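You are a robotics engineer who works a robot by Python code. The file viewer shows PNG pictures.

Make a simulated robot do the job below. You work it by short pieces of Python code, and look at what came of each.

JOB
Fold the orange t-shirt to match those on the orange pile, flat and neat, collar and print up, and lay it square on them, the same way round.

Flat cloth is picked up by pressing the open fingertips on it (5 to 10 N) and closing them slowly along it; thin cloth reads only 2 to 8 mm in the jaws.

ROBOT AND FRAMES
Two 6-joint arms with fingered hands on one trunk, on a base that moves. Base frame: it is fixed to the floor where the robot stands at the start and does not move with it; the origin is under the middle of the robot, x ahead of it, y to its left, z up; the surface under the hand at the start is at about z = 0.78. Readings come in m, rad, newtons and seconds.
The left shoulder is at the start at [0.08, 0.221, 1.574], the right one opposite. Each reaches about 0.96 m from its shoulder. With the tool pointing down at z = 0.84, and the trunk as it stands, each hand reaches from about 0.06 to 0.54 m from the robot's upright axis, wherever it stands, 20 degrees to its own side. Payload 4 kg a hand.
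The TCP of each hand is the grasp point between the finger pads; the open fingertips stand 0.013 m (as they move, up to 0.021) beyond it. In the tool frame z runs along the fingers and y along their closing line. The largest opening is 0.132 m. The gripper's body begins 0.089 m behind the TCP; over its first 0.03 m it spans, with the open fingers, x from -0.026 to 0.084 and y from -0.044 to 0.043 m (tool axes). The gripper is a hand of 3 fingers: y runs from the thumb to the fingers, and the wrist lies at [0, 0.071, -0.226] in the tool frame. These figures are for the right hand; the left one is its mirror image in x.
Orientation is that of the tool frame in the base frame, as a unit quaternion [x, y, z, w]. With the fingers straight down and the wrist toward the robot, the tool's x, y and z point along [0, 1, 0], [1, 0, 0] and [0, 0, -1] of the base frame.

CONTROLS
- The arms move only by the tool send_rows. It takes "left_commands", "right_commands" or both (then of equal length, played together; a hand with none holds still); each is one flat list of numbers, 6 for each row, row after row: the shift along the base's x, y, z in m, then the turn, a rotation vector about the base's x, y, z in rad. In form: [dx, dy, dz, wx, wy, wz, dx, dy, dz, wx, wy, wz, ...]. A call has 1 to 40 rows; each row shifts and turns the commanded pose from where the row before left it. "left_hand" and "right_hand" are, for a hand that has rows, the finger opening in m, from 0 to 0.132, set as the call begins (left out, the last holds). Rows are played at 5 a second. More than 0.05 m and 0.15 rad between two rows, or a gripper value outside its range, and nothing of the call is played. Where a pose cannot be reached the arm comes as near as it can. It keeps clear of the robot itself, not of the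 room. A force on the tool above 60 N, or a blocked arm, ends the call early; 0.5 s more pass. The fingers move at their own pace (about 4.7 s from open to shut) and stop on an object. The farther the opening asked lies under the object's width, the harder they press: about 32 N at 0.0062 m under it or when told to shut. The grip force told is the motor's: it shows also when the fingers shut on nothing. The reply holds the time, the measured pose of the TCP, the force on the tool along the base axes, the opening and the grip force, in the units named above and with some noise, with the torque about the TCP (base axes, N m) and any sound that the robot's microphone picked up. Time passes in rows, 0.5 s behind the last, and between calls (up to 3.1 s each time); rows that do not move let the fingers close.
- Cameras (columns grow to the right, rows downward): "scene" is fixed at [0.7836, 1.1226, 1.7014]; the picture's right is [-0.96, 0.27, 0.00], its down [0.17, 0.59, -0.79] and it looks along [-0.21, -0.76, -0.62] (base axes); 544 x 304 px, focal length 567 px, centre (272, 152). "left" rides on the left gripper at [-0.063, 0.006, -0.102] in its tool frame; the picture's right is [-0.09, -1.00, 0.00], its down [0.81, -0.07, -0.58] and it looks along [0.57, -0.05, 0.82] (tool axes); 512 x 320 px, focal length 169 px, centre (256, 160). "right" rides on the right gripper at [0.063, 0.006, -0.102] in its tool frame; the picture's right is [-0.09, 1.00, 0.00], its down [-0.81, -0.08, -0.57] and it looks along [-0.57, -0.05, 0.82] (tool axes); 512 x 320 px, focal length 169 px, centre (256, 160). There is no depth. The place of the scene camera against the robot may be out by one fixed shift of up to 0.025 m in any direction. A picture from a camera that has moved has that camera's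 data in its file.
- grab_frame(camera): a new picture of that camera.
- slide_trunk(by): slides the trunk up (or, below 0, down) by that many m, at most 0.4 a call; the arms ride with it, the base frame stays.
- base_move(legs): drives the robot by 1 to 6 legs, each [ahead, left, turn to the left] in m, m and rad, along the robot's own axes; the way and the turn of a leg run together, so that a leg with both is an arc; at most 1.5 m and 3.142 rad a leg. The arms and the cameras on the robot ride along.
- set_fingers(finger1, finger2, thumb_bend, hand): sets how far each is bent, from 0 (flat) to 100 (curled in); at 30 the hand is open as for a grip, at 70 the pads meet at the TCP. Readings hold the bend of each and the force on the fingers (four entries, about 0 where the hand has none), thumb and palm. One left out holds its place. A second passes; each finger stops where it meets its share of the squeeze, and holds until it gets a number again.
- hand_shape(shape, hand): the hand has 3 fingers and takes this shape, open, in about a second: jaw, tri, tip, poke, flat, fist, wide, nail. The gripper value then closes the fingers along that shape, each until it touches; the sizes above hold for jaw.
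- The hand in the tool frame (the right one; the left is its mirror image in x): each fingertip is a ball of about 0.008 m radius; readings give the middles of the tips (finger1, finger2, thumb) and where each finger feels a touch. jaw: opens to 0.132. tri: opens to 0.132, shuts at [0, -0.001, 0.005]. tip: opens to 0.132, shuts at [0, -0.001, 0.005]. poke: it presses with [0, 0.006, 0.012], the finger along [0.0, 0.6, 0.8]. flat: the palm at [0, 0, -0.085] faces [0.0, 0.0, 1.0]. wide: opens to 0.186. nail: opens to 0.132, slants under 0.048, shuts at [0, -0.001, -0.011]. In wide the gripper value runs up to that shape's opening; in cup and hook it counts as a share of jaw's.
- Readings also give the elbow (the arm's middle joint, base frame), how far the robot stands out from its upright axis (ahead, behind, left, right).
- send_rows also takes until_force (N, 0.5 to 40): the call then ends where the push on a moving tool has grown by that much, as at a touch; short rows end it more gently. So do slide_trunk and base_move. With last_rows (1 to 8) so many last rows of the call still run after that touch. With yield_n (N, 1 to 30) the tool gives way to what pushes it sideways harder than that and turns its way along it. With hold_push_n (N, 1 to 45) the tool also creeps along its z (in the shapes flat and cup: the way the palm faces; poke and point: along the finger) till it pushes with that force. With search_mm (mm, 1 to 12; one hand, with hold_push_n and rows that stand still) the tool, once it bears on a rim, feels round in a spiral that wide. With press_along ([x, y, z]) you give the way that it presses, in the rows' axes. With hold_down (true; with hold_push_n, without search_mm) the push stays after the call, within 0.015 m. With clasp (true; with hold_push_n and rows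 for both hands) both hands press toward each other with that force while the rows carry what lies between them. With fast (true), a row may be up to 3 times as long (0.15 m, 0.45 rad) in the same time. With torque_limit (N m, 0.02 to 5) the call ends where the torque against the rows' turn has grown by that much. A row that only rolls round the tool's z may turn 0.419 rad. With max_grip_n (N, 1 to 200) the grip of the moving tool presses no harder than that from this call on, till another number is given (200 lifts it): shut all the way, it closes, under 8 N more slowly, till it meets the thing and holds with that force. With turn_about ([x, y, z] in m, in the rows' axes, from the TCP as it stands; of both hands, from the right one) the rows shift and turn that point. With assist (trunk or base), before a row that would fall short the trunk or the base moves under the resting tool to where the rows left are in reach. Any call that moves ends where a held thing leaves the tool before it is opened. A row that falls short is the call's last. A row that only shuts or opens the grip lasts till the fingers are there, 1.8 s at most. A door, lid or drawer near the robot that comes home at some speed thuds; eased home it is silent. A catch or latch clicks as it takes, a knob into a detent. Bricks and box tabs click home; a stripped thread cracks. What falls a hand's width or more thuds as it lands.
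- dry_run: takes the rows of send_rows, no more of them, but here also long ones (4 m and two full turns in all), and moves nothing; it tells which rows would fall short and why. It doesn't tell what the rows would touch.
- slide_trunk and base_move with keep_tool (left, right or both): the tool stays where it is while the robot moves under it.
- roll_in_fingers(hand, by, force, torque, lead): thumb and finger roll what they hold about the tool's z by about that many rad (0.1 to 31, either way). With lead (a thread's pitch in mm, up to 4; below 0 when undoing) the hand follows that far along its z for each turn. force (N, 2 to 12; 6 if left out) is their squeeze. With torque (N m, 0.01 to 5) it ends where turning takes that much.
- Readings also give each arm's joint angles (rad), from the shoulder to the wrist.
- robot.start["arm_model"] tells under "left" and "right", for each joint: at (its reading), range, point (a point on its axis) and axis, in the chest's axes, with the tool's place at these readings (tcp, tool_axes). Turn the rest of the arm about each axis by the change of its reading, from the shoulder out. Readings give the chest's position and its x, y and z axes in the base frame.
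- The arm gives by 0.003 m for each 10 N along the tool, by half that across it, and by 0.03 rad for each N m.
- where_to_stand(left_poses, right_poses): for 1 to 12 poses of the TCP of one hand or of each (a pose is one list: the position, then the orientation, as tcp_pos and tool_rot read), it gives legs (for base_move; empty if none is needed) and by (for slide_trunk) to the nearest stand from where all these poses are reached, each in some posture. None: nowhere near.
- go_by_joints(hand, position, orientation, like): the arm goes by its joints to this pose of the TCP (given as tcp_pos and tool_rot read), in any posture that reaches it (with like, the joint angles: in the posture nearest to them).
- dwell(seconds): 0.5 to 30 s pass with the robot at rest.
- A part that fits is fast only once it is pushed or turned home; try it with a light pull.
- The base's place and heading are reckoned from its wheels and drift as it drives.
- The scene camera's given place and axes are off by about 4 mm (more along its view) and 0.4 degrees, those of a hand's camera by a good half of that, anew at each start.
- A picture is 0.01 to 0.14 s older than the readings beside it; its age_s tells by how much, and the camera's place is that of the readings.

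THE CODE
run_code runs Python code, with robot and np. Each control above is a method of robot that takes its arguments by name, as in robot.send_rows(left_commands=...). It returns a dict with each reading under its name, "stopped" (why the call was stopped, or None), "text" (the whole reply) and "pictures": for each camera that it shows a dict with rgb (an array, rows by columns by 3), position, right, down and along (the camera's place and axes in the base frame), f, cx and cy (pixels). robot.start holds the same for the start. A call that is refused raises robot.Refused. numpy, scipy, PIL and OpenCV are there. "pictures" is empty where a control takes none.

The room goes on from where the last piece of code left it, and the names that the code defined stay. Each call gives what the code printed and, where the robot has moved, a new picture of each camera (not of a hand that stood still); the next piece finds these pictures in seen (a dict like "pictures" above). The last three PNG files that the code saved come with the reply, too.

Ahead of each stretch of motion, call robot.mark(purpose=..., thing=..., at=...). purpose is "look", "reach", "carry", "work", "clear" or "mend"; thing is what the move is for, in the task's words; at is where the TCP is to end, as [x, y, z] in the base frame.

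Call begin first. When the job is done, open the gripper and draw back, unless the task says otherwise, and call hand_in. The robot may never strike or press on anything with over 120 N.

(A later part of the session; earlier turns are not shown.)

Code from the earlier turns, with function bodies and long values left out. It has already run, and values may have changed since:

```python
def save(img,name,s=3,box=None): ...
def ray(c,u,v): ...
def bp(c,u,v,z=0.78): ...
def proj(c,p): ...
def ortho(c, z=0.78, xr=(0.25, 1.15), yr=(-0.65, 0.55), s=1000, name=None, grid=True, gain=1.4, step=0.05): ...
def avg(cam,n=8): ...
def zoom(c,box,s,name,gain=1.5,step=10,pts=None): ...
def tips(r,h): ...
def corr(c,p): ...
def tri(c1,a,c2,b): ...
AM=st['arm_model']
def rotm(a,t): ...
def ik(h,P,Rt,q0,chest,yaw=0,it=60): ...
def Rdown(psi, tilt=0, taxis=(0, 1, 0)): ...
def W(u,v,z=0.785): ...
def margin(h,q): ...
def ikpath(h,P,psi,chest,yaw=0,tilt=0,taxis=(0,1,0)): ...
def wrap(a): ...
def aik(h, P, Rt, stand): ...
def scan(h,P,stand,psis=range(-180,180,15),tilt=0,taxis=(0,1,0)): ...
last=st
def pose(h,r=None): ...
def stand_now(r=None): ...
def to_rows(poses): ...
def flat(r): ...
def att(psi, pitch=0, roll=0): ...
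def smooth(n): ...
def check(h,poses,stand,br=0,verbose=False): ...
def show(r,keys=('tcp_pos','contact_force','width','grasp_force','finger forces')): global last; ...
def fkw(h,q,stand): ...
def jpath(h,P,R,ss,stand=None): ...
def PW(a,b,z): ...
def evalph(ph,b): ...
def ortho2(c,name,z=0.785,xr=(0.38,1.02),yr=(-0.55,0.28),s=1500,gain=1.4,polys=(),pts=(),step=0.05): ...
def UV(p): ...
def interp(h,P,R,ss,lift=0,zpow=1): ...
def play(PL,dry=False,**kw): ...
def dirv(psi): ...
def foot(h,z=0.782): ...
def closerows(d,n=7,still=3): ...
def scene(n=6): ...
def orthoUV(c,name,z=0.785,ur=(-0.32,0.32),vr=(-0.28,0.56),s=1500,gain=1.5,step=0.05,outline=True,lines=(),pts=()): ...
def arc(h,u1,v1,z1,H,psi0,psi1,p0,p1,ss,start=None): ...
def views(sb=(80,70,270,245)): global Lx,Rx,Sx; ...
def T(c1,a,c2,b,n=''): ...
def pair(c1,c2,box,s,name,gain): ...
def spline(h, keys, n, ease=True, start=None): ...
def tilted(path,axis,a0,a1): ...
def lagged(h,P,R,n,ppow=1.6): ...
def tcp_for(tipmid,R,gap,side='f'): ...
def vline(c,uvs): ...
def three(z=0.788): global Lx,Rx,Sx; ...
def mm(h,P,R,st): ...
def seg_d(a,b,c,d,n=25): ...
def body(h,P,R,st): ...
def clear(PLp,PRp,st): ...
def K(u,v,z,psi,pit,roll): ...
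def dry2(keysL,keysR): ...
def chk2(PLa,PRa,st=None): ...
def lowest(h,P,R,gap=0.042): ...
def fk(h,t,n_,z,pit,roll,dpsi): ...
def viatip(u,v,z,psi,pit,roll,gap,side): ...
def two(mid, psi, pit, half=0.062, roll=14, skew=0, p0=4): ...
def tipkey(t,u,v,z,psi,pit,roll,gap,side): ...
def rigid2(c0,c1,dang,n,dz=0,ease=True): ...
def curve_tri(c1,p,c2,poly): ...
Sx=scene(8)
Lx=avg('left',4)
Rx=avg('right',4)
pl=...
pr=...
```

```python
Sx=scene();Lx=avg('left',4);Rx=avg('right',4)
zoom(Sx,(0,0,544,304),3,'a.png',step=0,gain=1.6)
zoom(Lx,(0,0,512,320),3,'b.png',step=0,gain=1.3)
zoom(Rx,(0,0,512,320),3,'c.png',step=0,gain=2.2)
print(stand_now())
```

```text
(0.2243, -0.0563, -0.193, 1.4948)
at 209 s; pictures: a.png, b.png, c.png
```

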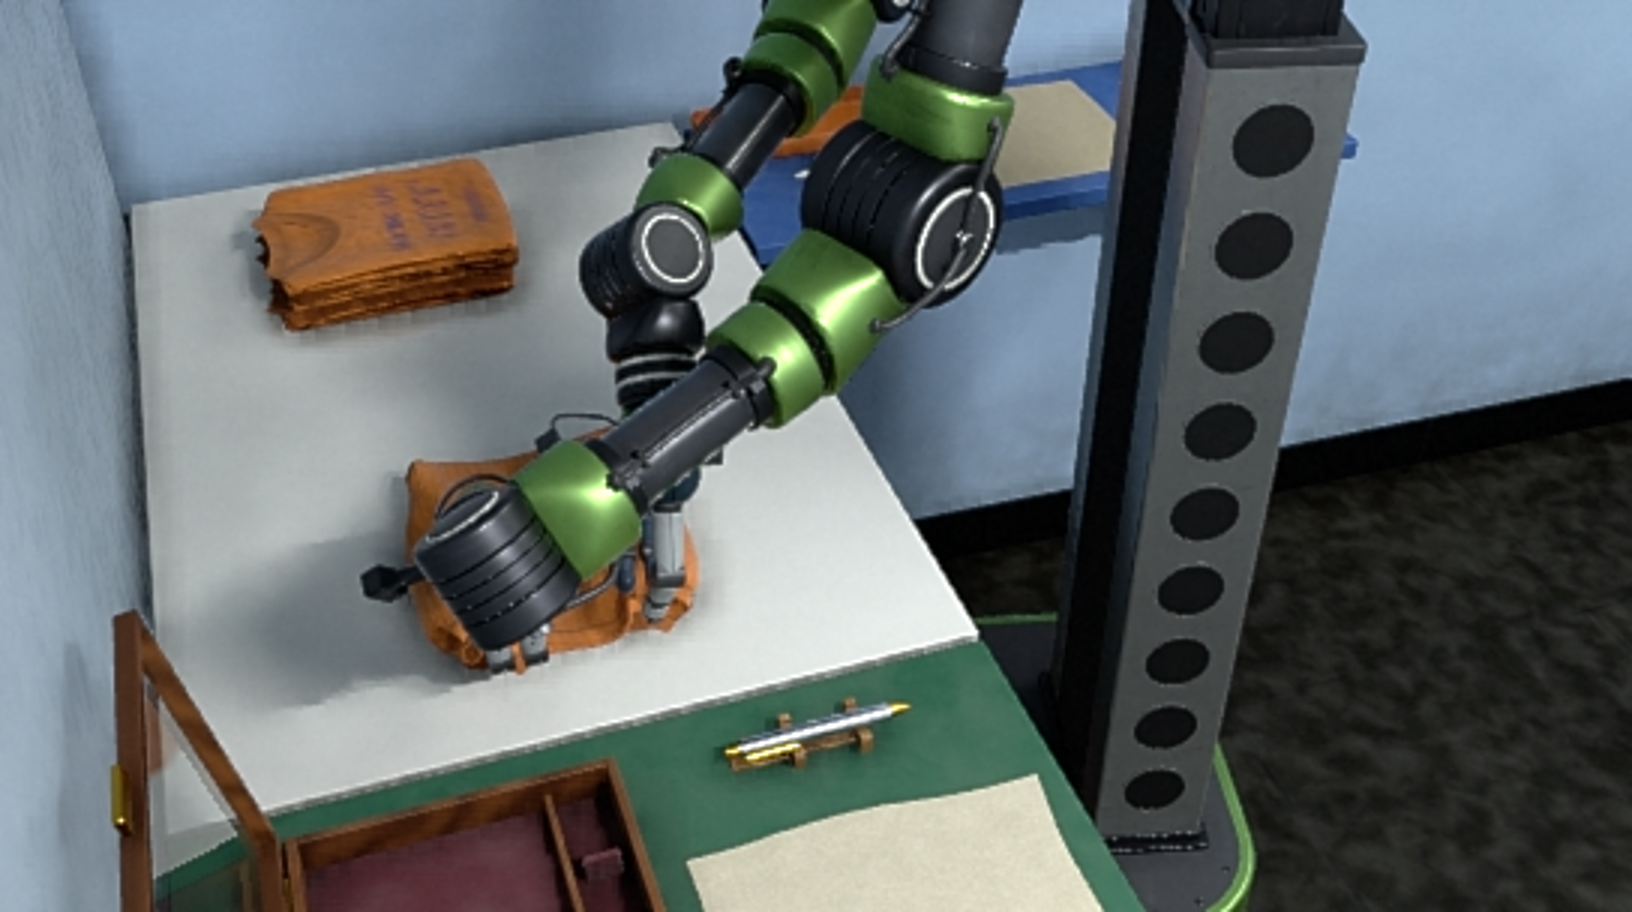

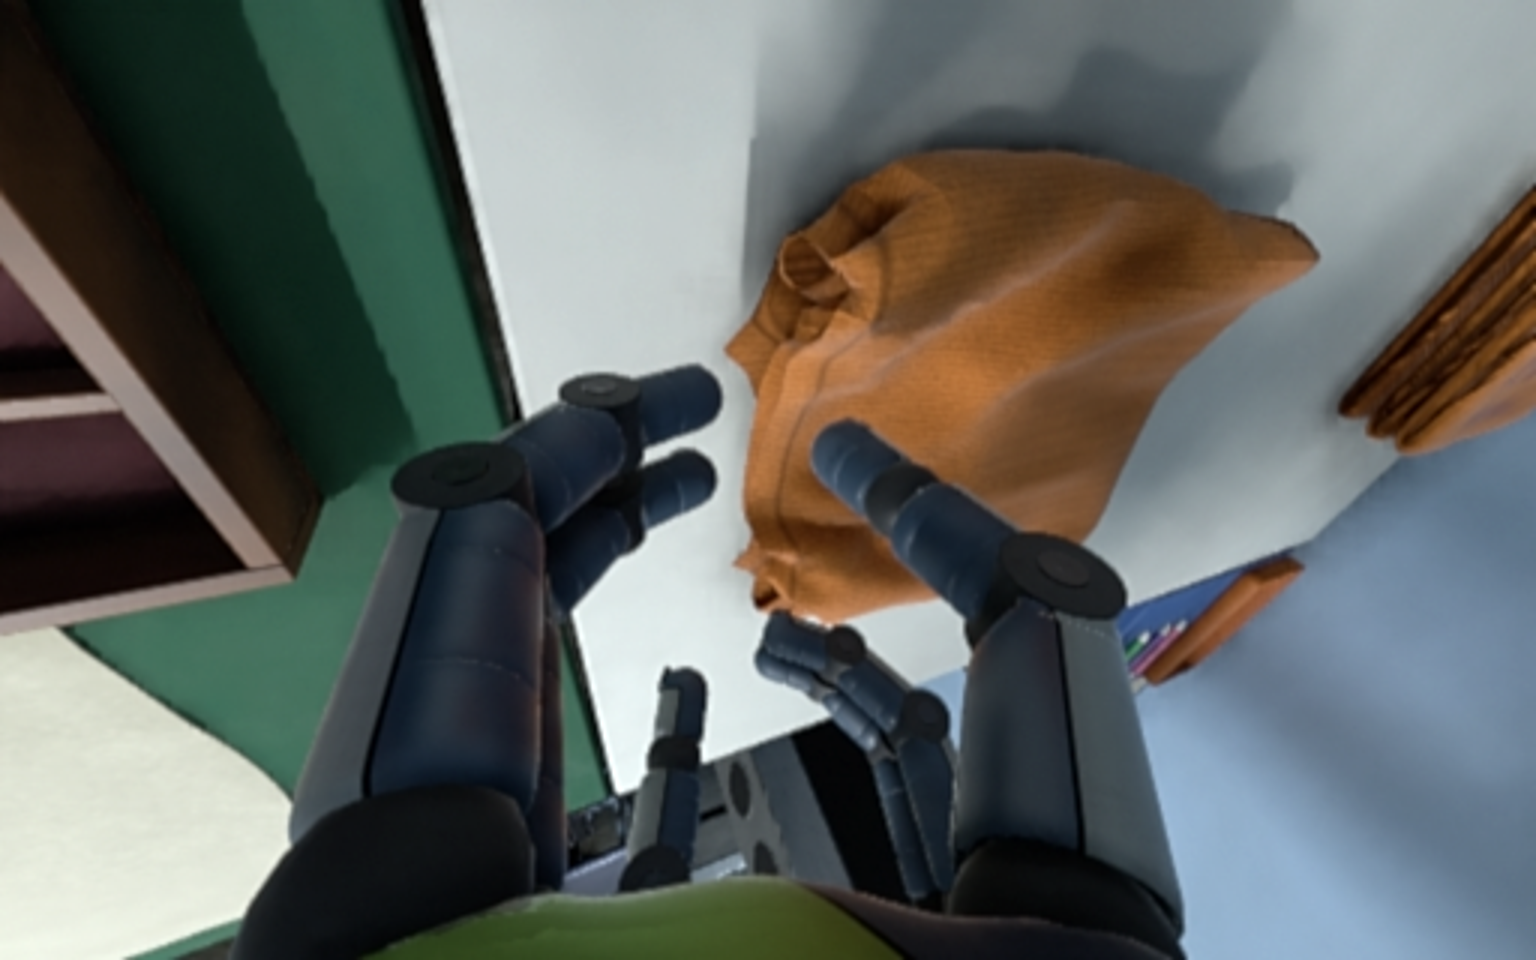

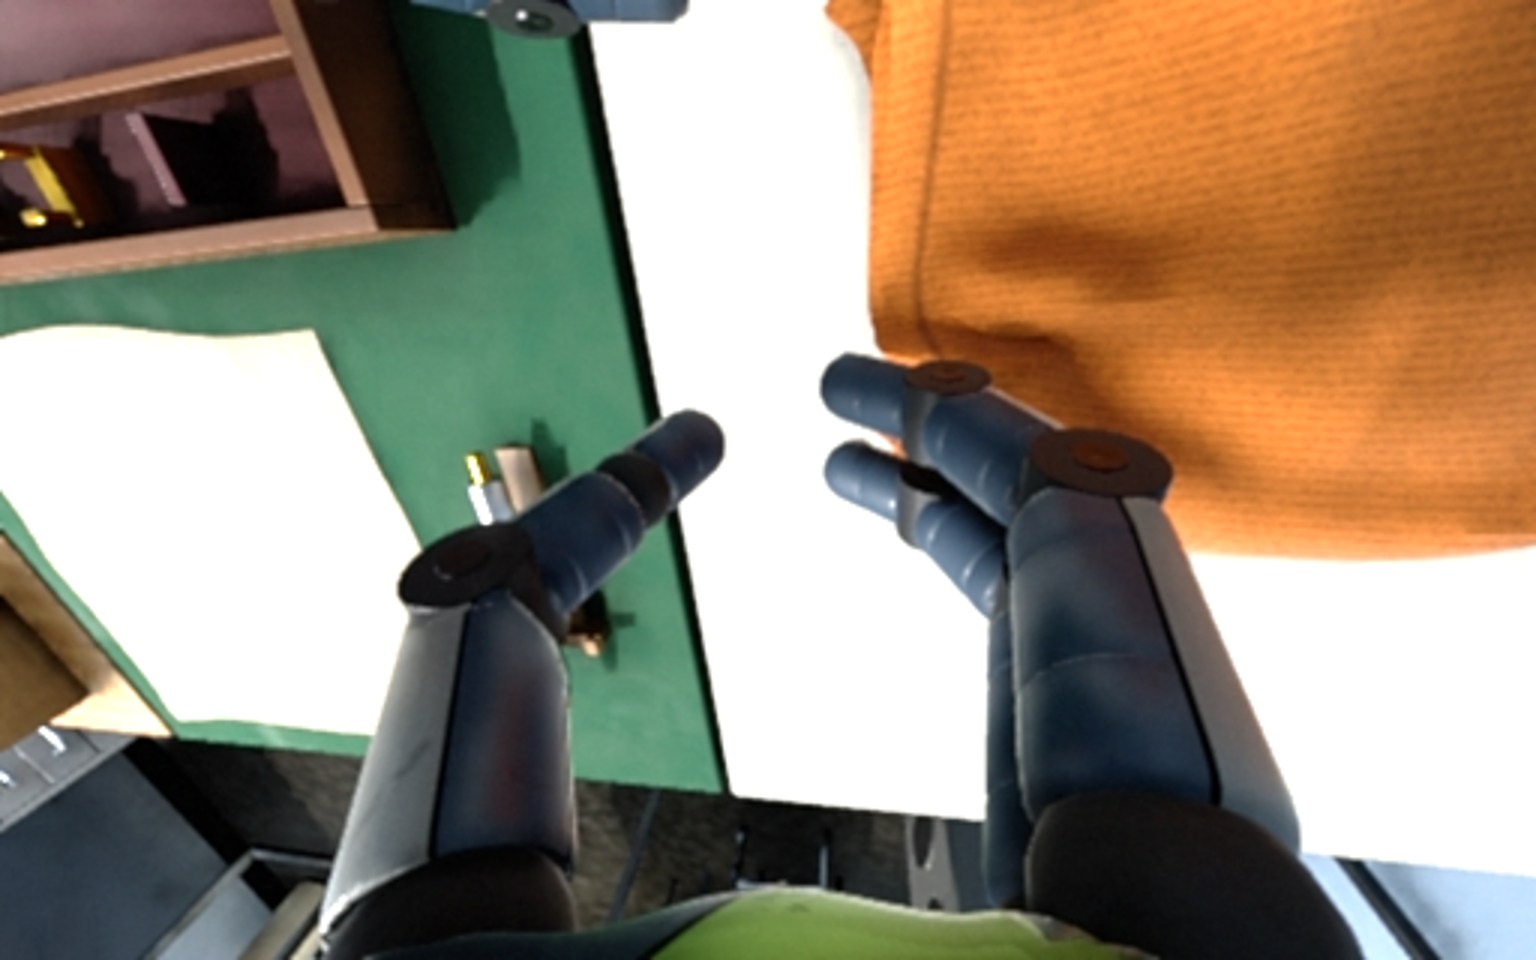

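```python
s0=stand_now()
for cz in (1.495,1.46,1.43,1.40):
    stn=s0[:3]+(cz,)
    for pl,pr in((4,4),(-10,-10),(-20,-20),(-10,-25),(-30,-30)):
        row=[]
        for rl,rr in((-15,15),(-8,22),(-3,27)):
            a=viatip(0.05,0.245,0.791,-87,pl,rl,0.045,'f');b=viatip(-0.075,0.215,0.791,-87,pr,rr,0.045,'f')
            c=clear(a,b,stn);o=aik('left',*a,stn)
            row.append('%.3f %s %.2f %.2f D%.3f'%(c+(o[0][4] if o else 9,)))
        print(cz,pl,pr,' | '.join(row))
for p in (0,-10,-20,-30,-40,-50):
    a=viatip(0.05,0.245,0.791,-87,p,0,0.045,'f');print(p,round(lowest('left',*a,0.045),4))
```

```text
1.495 4 4 0.019 cam-cam 0.40 1.05 D0.714 | 0.020 cam-cam 0.35 1.10 D0.692 | 0.022 cam-cam 0.36 1.06 D0.678
1.495 -10 -10 -9.000 reach False True -9.00 -9.00 D9.000 | -9.000 reach False True -9.00 -9.00 D9.000 | 0.024 cam-cam 0.29 1.02 D0.709
1.495 -20 -20 -9.000 reach False True -9.00 -9.00 D9.000 | -9.000 reach False True -9.00 -9.00 D9.000 | -9.000 reach False True -9.00 -9.00 D9.000
1.495 -10 -25 -9.000 reach False True -9.00 -9.00 D9.000 | -9.000 reach False True -9.00 -9.00 D9.000 | 0.046 cam-cam 0.29 1.02 D0.709
1.495 -30 -30 -9.000 reach False True -9.00 -9.00 D9.000 | -9.000 reach False True -9.00 -9.00 D9.000 | -9.000 reach False True -9.00 -9.00 D9.000
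1.46 4 4 0.019 cam-cam 0.23 0.96 D0.691 | 0.020 cam-cam 0.23 1.03 D0.669 | 0.022 cam-cam 0.24 1.01 D0.655
1.46 -10 -10 -9.000 reach False True -9.00 -9.00 D9.000 | 0.021 cam-cam 0.15 1.02 D0.699 | 0.024 cam-cam 0.15 0.99 D0.685
1.46 -20 -20 -9.000 reach False True -9.00 -9.00 D9.000 | -9.000 reach False True -9.00 -9.00 D9.000 | 0.025 cam-cam 0.13 0.98 D0.713
1.46 -10 -25 -9.000 reach False True -9.00 -9.00 D9.000 | 0.043 cam-cam 0.15 0.97 D0.699 | 0.046 cam-cam 0.15 0.98 D0.685
1.46 -30 -30 -9.000 reach False True -9.00 -9.00 D9.000 | -9.000 reach False True -9.00 -9.00 D9.000 | -9.000 reach False True -9.00 -9.00 D9.000
1.43 4 4 0.019 cam-cam 0.12 0.88 D0.672 | 0.020 cam-cam 0.14 0.93 D0.650 | 0.022 cam-cam 0.16 0.91 D0.635
1.43 -10 -10 0.019 cam-cam 0.06 0.88 D0.701 | 0.021 cam-cam 0.05 0.92 D0.680 | 0.024 cam-cam 0.06 0.90 D0.666
1.43 -20 -20 -9.000 reach False True -9.00 -9.00 D9.000 | 0.022 cam-cam 0.03 0.95 D0.707 | 0.025 cam-cam 0.02 0.94 D0.694
1.43 -10 -25 0.041 cam-cam 0.06 0.81 D0.701 | 0.043 cam-cam 0.05 0.94 D0.680 | 0.046 cam-cam 0.06 0.95 D0.666
1.43 -30 -30 -9.000 reach False True -9.00 -9.00 D9.000 | -9.000 reach False True -9.00 -9.00 D9.000 | -9.000 reach False True -9.00 -9.00 D9.000
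1.4 4 4 0.019 cam-cam 0.03 0.80 D0.654 | 0.020 cam-cam 0.05 0.83 D0.631 | 0.022 cam-cam 0.08 0.81 D0.616
1.4 -10 -10 0.019 cam-cam -0.04 0.82 D0.683 | 0.021 cam-cam -0.03 0.82 D0.662 | 0.024 cam-cam -0.02 0.80 D0.648
1.4 -20 -20 0.019 cam-cam -0.06 0.80 D0.709 | 0.022 cam-cam -0.08 0.85 D0.689 | 0.025 cam-cam -0.07 0.83 D0.675
1.4 -10 -25 0.041 cam-cam -0.04 0.78 D0.683 | 0.043 cam-cam -0.03 0.87 D0.662 | 0.046 cam-cam -0.02 0.86 D0.648
1.4 -30 -30 -9.000 reach False True -9.00 -9.00 D9.000 | 0.022 cam-cam -0.04 0.87 D0.719 | 0.026 cam-cam -0.09 0.89 D0.707
0 0.783
-10 0.783
-20 0.783
-30 0.783
-40 0.783
-50 0.783
at 209 s; pictures: none, as the robot has not moved
```

```python
HL=viatip(0.052,0.245,0.875,-87,0,-8,0.045,'f');HR=viatip(-0.082,0.205,0.865,-87,-15,20,0.045,'f')
print(clear(HL,HR,s0))
n=28;ss=smooth(n)
PLl=jpath('left',*HL,ss)
PLl=[(p+np.array([0,0,0.03*np.sin(np.pi*s)]),R) for (p,R),s in zip(PLl,ss)]
nr=18
PLr=interp('right',*HR,smooth(nr),lift=0.03);PLr=PLr+[PLr[-1]]*(n-nr)
chk2(PLl,PLr)
for i,(a,b) in enumerate(zip(PLl,PLr)):
    if i%2==0: print(i,UV(a[0]).round(3),round(a[0][2],3),round(lowest('left',*a),3),UV(b[0]).round(3),round(lowest('right',*b),3),np.round(clear(a,b,s0)[0],3),clear(a,b,s0)[1])
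play({'left':PLl,'right':PLr},dry=True)
```

```text
(np.float64(0.05258966406813166), 'cam-cam', np.float64(0.056958220100518764), np.float64(0.8825039977058855))
clear min 0.026 palm-cam at 0 | margins L -0.00 R 0.85
   L max step 0.014 m 0.149 rad
   R max step 0.019 m 0.015 rad
0 [0.044 0.5  ] 0.85 0.826 [-0.057  0.499] 0.831 0.026 palm-cam
2 [0.051 0.495] 0.848 0.826 [-0.059  0.48 ] 0.839 0.041 palm-cam
4 [0.061 0.488] 0.848 0.827 [-0.062  0.453] 0.85 0.062 palm-cam
6 [0.072 0.478] 0.849 0.83 [-0.065  0.421] 0.862 0.084 fore-wr
8 [0.084 0.463] 0.852 0.835 [-0.068  0.385] 0.87 0.1 fore-wr
10 [0.095 0.443] 0.856 0.842 [-0.072  0.348] 0.873 0.119 fore-wr
12 [0.103 0.419] 0.861 0.845 [-0.076  0.312] 0.871 0.136 th-th
14 [0.106 0.393] 0.865 0.847 [-0.079  0.28 ] 0.865 0.131 cam-cam
16 [0.105 0.366] 0.869 0.85 [-0.082  0.253] 0.859 0.123 cam-cam
18 [0.099 0.341] 0.87 0.851 [-0.083  0.233] 0.853 0.114 cam-cam
20 [0.09  0.319] 0.872 0.854 [-0.083  0.233] 0.853 0.094 cam-cam
22 [0.079 0.303] 0.873 0.856 [-0.083  0.233] 0.853 0.079 cam-cam
24 [0.069 0.29 ] 0.875 0.86 [-0.083  0.233] 0.853 0.067 cam-cam
26 [0.06  0.281] 0.877 0.864 [-0.083  0.233] 0.853 0.059 cam-cam
28 [0.053 0.275] 0.88 0.865 [-0.083  0.233] 0.853 0.053 cam-cam
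every row is in reach
left fingertips at the last pose, as now bent (base frame): [[0.76, -0.037, 0.877], [0.784, -0.036, 0.874], [0.77, 0.003, 0.876]]
right fingertips at the last pose, as now bent (base frame): [[0.653, -0.085, 0.872], [0.63, -0.084, 0.864], [0.639, -0.047, 0.879]]
at 209 s; pictures: scene
```

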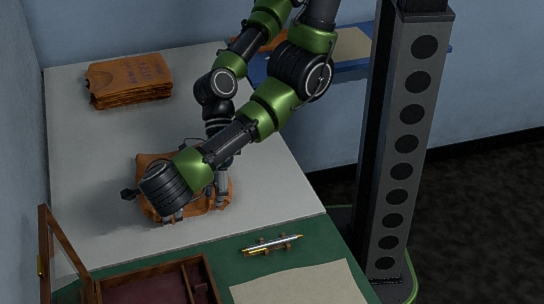

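```python
print(np.array(AM['left']['range']).round(2).tolist()); print(last['left_joint_angles'] if 'left_joint_angles' in last else [k for k in last if 'left' in k])
qa=aik('left',*pose('left'),s0)[0][0];qb=aik('left',*HL,s0)[0][0];print(qa.round(2),qb.round(2))
n=28;ss=smooth(n)
def jlift(h,P,R,ss,dq,pw=0.6):
    p0,Ra=pose(h);qa=aik(h,p0,Ra,s0)[0][0];qb=aik(h,P,R,s0)[0][0]
    return [(p0,Ra)]+[fkw(h,qa+(qb-qa)*s+np.array(dq)*np.sin(np.pi*s**pw),s0) for s in ss[1:-1]]+[(np.array(P),R)]
for dq in ([0,0.0,0,0.10,0,0,0],[0,0.05,0,0.06,0,0,0],[0,0.02,0,0.10,0,0.05,0]):
    PLl=jlift('left',*HL,ss,dq)
    chk2(PLl,PLr)
    print([ (tuple(UV(a[0]).round(2)),round(lowest('left',*a),3)) for a in PLl[::3]])
```

```text
[[-1.87, 1.87], [-1.15, 2.16], [0.0, 0.0], [0.03, 2.57], [-2.86, 2.86], [-2.01, 2.01], [-3.0, 3.0]]
['left_tcp_pos', 'left_tool_rot', 'left_contact_force', 'left_wrist_torque', 'left_width', 'left_grasp_force', 'left_shape', 'left_bend', 'left_finger forces', 'left_fingertips', 'left_joint angles', 'left_elbow', "left joints allow a turn about the tool's z of", 'trunk travel left (down, up)']
[ 0.67  0.25  0.    1.11  0.97 -1.87  1.22] [-0.28  0.38  0.    1.13 -0.57 -1.95 -1.19]
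clear min 0.026 palm-cam at 0 | margins L 0.06 R 0.85
   L max step 0.015 m 0.148 rad
   R max step 0.019 m 0.015 rad
[((np.float64(0.04), np.float64(0.5)), np.float64(0.826)), ((np.float64(0.07), np.float64(0.5)), np.float64(0.836)), ((np.float64(0.1), np.float64(0.48)), np.float64(0.842)), ((np.float64(0.12), np.float64(0.46)), np.float64(0.847)), ((np.float64(0.13), np.float64(0.42)), np.float64(0.845)), ((np.float64(0.13), np.float64(0.38)), np.float64(0.844)), ((np.float64(0.12), np.float64(0.34)), np.float64(0.844)), ((np.float64(0.1), np.float64(0.31)), np.float64(0.848)), ((np.float64(0.07), np.float64(0.29)), np.float64(0.856)), ((np.float64(0.06), np.float64(0.28)), np.float64(0.864))]
clear min 0.026 palm-cam at 0 | margins L 0.06 R 0.85
   L max step 0.019 m 0.148 rad
   R max step 0.019 m 0.015 rad
[((np.float64(0.04), np.float64(0.5)), np.float64(0.826)), ((np.float64(0.08), np.float64(0.5)), np.float64(0.842)), ((np.float64(0.11), np.float64(0.49)), np.float64(0.851)), ((np.float64(0.14), np.float64(0.46)), np.float64(0.858)), ((np.float64(0.15), np.float64(0.42)), np.float64(0.856)), ((np.float64(0.15), np.float64(0.38)), np.float64(0.853)), ((np.float64(0.13), np.float64(0.33)), np.float64(0.851)), ((np.float64(0.1), np.float64(0.3)), np.float64(0.853)), ((np.float64(0.08), np.float64(0.29)), np.float64(0.858)), ((np.float64(0.06), np.float64(0.28)), np.float64(0.864))]
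clear min 0.026 palm-cam at 0 | margins L 0.06 R 0.85
   L max step 0.019 m 0.150 rad
   R max step 0.019 m 0.015 rad
[((np.float64(0.04), np.float64(0.5)), np.float64(0.826)), ((np.float64(0.09), np.float64(0.5)), np.float64(0.84)), ((np.float64(0.12), np.float64(0.49)), np.float64(0.849)), ((np.float64(0.14), np.float64(0.46)), np.float64(0.855)), ((np.float64(0.16), np.float64(0.42)), np.float64(0.853)), ((np.float64(0.15), np.float64(0.37)), np.float64(0.851)), ((np.float64(0.13), np.float64(0.33)), np.float64(0.849)), ((np.float64(0.1), np.float64(0.3)), np.float64(0.851)), ((np.float64(0.08), np.float64(0.29)), np.float64(0.857)), ((np.float64(0.06), np.float64(0.28)), np.float64(0.864))]
at 209 s; pictures: none, as the robot has not moved
```

```python
PLl=jlift('left',*HL,ss,[0,0.02,0,0.09,0,0.03,0])
for p,R in PLl[::2]:
    b=body('left',p,R,s0);print(p.round(3),'wrist',b['caps']['fore'][1].round(3),'cam',b['caps']['cam'][1].round(3),round(lowest('left',p,R),3),round(b['m'],2))
```

```text
[0.75  0.207 0.85 ] wrist [0.755 0.358 1.032] cam [0.821 0.255 0.942] 0.826 0.14
[0.776 0.211 0.858] wrist [0.773 0.346 1.053] cam [0.839 0.244 0.962] 0.836 0.15
[0.797 0.208 0.862] wrist [0.79  0.325 1.067] cam [0.852 0.223 0.973] 0.841 0.15
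[0.817 0.199 0.864] wrist [0.806 0.299 1.078] cam [0.86  0.195 0.982] 0.847 0.15
[0.836 0.183 0.867] wrist [0.821 0.267 1.087] cam [0.863 0.161 0.987] 0.852 0.15
[0.85  0.161 0.869] wrist [0.834 0.231 1.094] cam [0.859 0.125 0.989] 0.852 0.14
[0.858 0.134 0.87 ] wrist [0.843 0.191 1.099] cam [0.847 0.089 0.987] 0.85 0.13
[0.86  0.103 0.87 ] wrist [0.849 0.149 1.102] cam [0.83  0.057 0.983] 0.849 0.12
[0.854 0.073 0.87 ] wrist [0.85  0.107 1.104] cam [0.809 0.031 0.979] 0.848 0.11
[0.842 0.046 0.869] wrist [0.848 0.065 1.104] cam [0.788 0.011 0.976] 0.848 0.1
[0.827 0.024 0.868] wrist [0.842 0.026 1.104] cam [ 0.767 -0.002  0.975] 0.849 0.09
[0.811 0.007 0.869] wrist [ 0.834 -0.01   1.104] cam [ 0.75  -0.011  0.978] 0.852 0.08
[ 0.795 -0.005  0.872] wrist [ 0.825 -0.041  1.104] cam [ 0.737 -0.018  0.982] 0.857 0.07
[ 0.782 -0.012  0.876] wrist [ 0.815 -0.067  1.103] cam [ 0.727 -0.022  0.988] 0.862 0.06
[ 0.772 -0.017  0.88 ] wrist [ 0.807 -0.086  1.103] cam [ 0.721 -0.026  0.994] 0.865 0.06
at 209 s; pictures: none, as the robot has not moved
```

```python
chk2(PLl,PLr)
robot.mark(purpose='reach',thing='fold end of the orange t-shirt',at=[float(x) for x in HL[0]])
r=play({'left':PLl,'right':PLr},left_hand=0.045,right_hand=0.045)
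Sx=scene();Lx=avg('left',4);Rx=avg('right',4)
zoom(Sx,(90,90,270,245),7,'a.png',step=0,gain=1.7)
zoom(Lx,(0,0,512,320),3,'b.png',step=0,gain=1.2)
zoom(Rx,(0,0,512,320),3,'c.png',step=0,gain=1.7)
```

```text
clear min 0.026 palm-cam at 0 | margins L 0.06 R 0.85
   L max step 0.017 m 0.149 rad
   R max step 0.019 m 0.015 rad
t 215.4 stopped: None | base [0.2243, -0.0563, -0.193] chest [0.2251, -0.0569, 1.4948]
   left tcp_pos=[0.772, -0.0181, 0.8805] contact_force=[-0.5, 1.8, -0.7] width=0.0442 grasp_force=0.1 finger forces=[0.0, 0.0, 0.0, 0.0, 0.0, 0.1]
   right tcp_pos=[0.6386, -0.0677, 0.8777] contact_force=[-0.7, -0.3, -0.9] width=0.0444 grasp_force=0.1 finger forces=[0.0, 0.0, 0.0, 0.0, 0.1, 0.0]
at 215 s; pictures: scene, right, left, a.png, b.png, c.png
```

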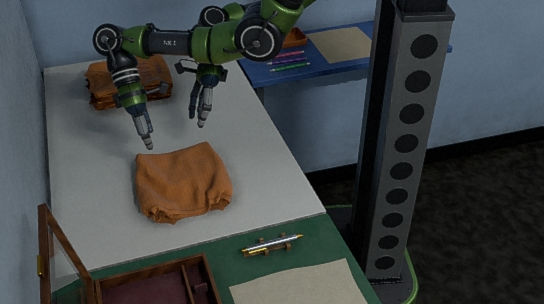

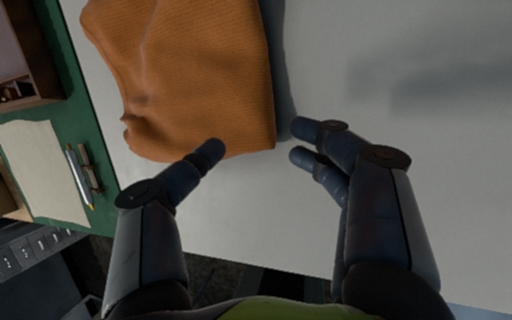

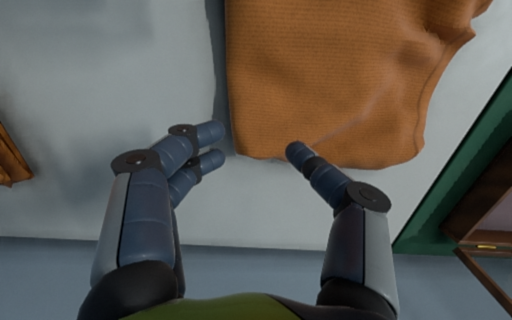

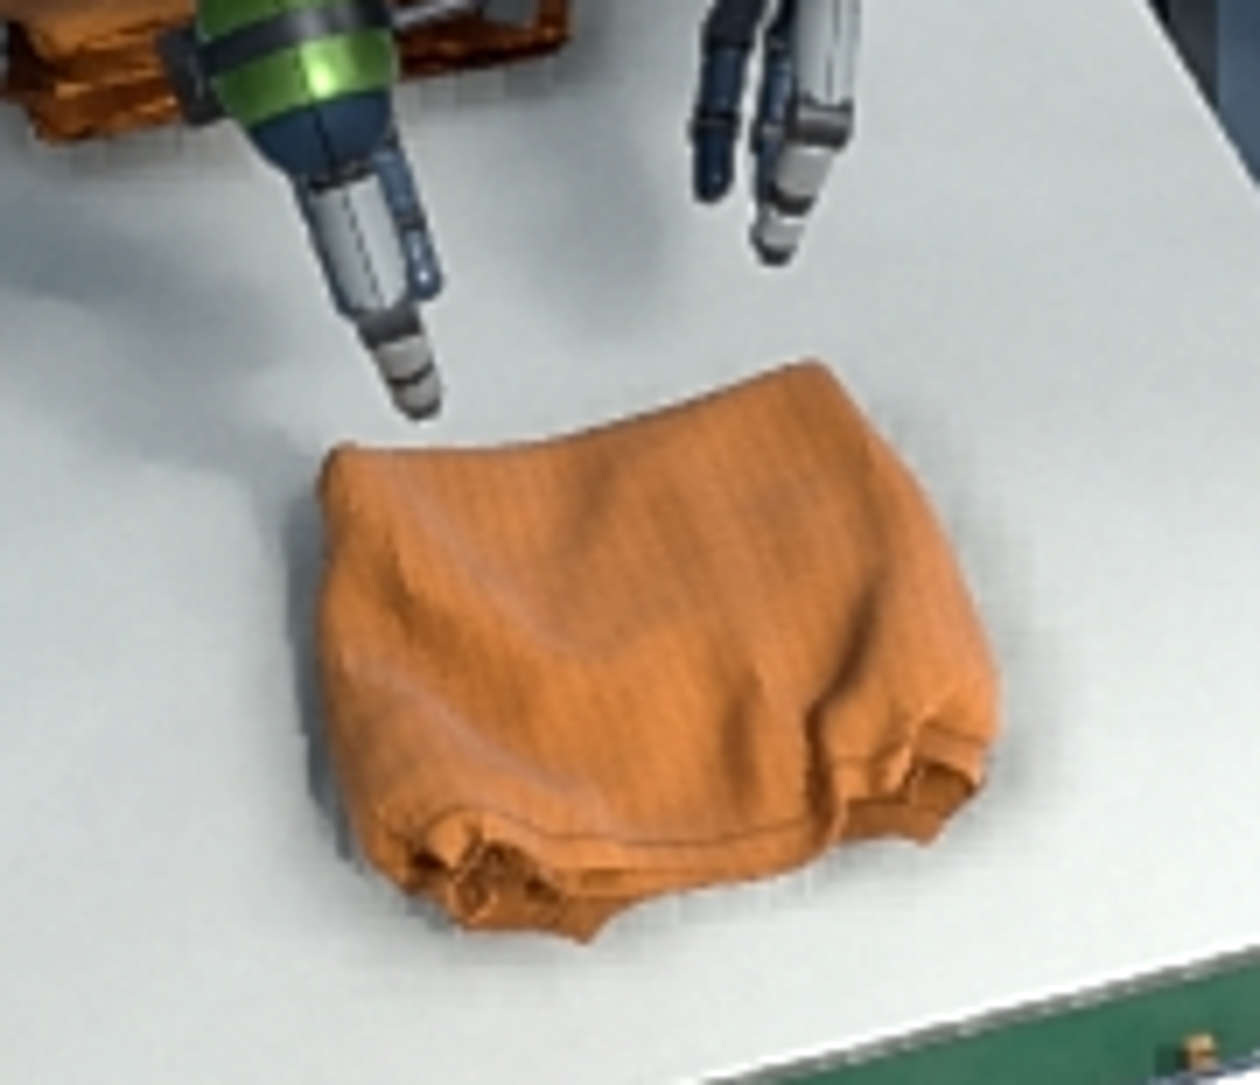

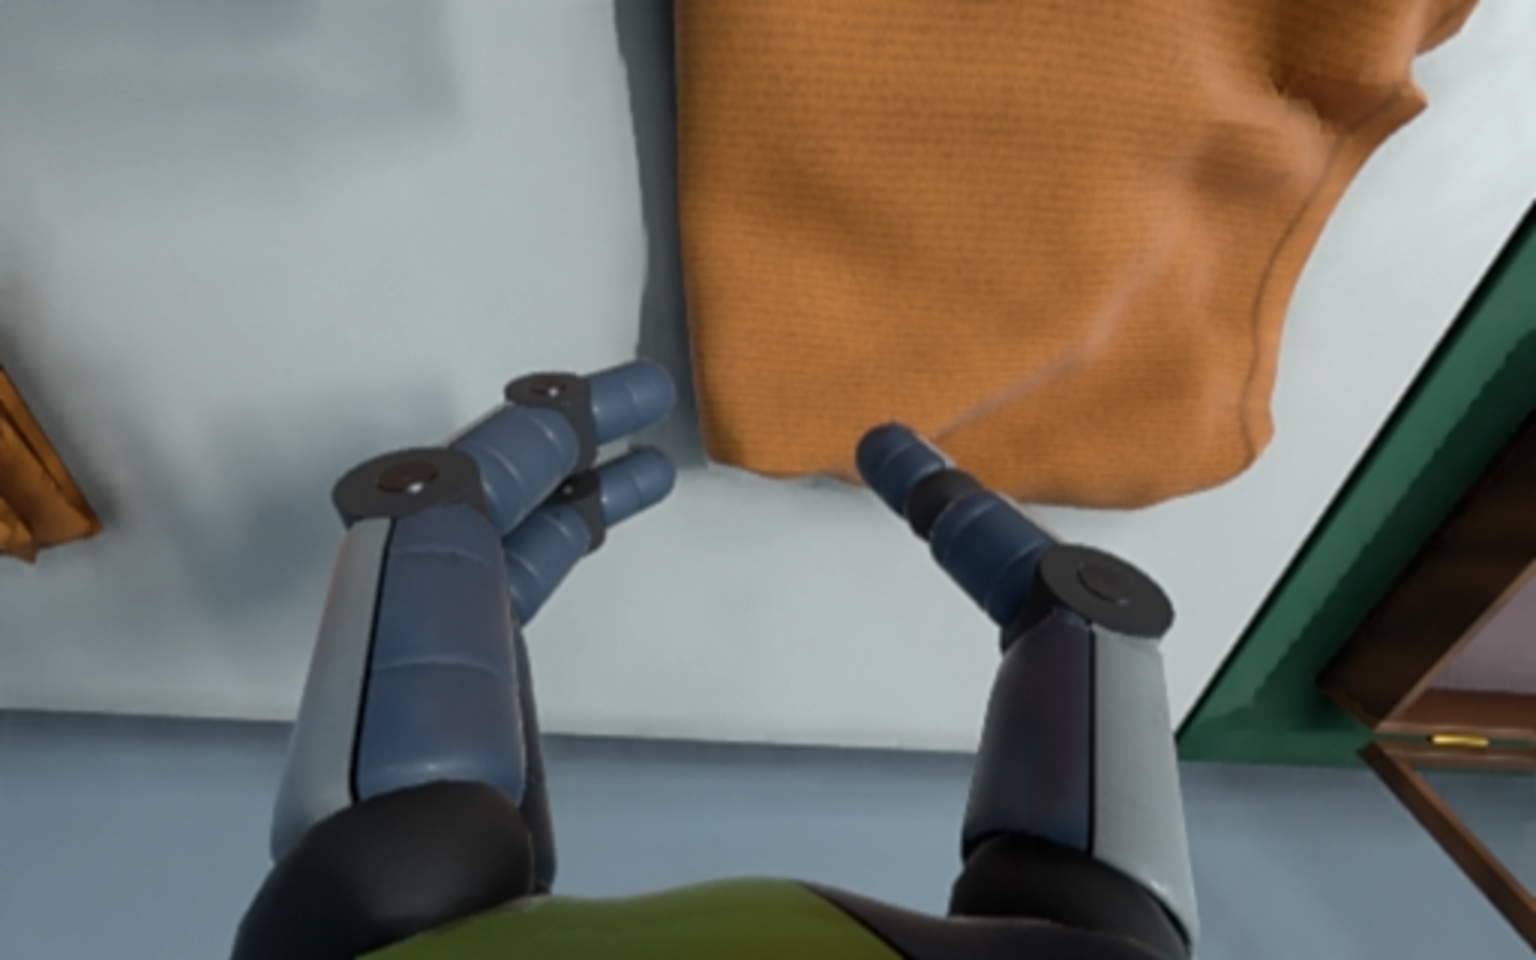

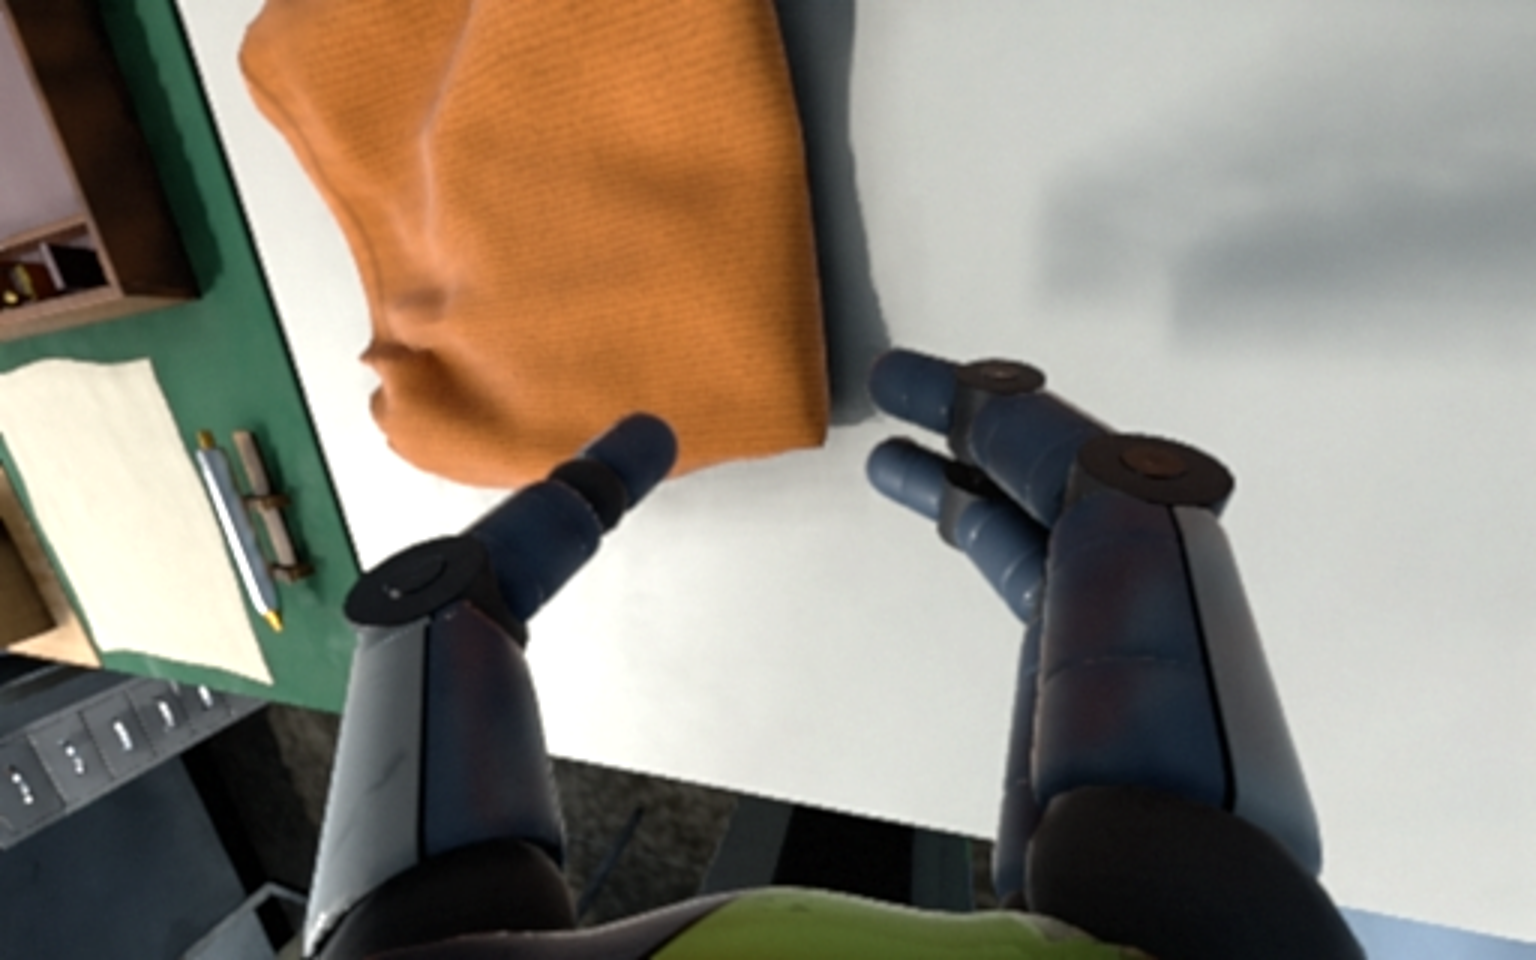

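```python
zs=lambda x,y:(90+x/7,90+y/7)
T(Sx,zs(345,445),Lx,(237.3,154),'far corner')
T(Sx,zs(320,485),Lx,(261,159),'far bump')
T(Sx,zs(815,360),Rx,(275,148.3),'near corner')
ridge=[zs(*p) for p in [(345,445),(400,450),(470,450),(540,442),(600,428),(680,403),(750,378),(815,360)]]
for p in [(234,140),(231,120),(229,100),(227,70),(226,40),(225.5,5)]: curve_tri(Lx,p,Sx,ridge)
for p in [(276,135),(275,115),(272.5,90),(269,60),(264,30),(259,3)]: curve_tri(Rx,p,Sx,ridge)
T(Sx,zs(588,940),Lx,(1425/3,104/3),'x');T(Sx,zs(935,842),Rx,(360/3,358/3),'near collar tip')
orthoUV(Lx,'a.png',z=0.805,outline=False,ur=(-0.16,0.16),vr=(0.18,0.54),s=3000,gain=1.2,step=0.02)
orthoUV(Rx,'b.png',z=0.805,outline=False,ur=(-0.16,0.16),vr=(0.18,0.54),s=3000,gain=1.6,step=0.02)
orthoUV(Sx,'c.png',z=0.805,outline=False,ur=(-0.16,0.16),vr=(0.18,0.54),s=3000,gain=1.6,step=0.02)
print(UV(Lx['position']),Lx['position'][2],UV(Rx['position']),Rx['position'][2])
```

```text
far corner uv [0.0792 0.2592] z 0.8279 err 0.0050
far bump uv [0.0873 0.2833] z 0.8283 err 0.0036
near corner uv [-0.0973  0.2343] z 0.8033 err 0.0003
(234, 140) uv [0.0698 0.2535] z 0.8192 err 0.0002 [142.266  153.8424]
(231, 120) uv [0.0512 0.2488] z 0.8095 err 0.0004 [149.9015 154.2857]
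(229, 100) uv [0.0318 0.2455] z 0.8023 err 0.0002 [157.8325 154.2069]
(227, 70) uv [0.0041 0.2424] z 0.7975 err 0.0000 [168.6207 152.798 ]
(226, 40) uv [-0.0207  0.2413] z 0.7982 err 0.0000 [178.0788 150.4039]
(225.5, 5) uv [-0.0447  0.2412] z 0.8013 err 0.0002 [187.1429 147.5714]
(276, 135) uv [-0.0823  0.2327] z 0.8006 err 0.0001 [200.665  143.0246]
(275, 115) uv [-0.0605  0.2329] z 0.7977 err 0.0003 [192.6601 145.601 ]
(272.5, 90) uv [-0.0339  0.2345] z 0.7947 err 0.0003 [182.8079 148.9261]
(269, 60) uv [-0.0035  0.2364] z 0.7931 err 0.0000 [171.2808 152.1773]
(264, 30) uv [0.0234 0.2387] z 0.7963 err 0.0000 [160.936  153.8522]
(259, 3) uv [0.0441 0.2405] z 0.8015 err 0.0001 [152.6601 154.2857]
x uv [-0.0034  0.4789] z 0.7884 err 0.0872
near collar tip uv [-0.0596  0.4855] z 0.7916 err 0.0311
[0.0045 0.2693] 0.9901 [-0.0585  0.1953] 0.9908
at 215 s; pictures: a.png, b.png, c.png
```

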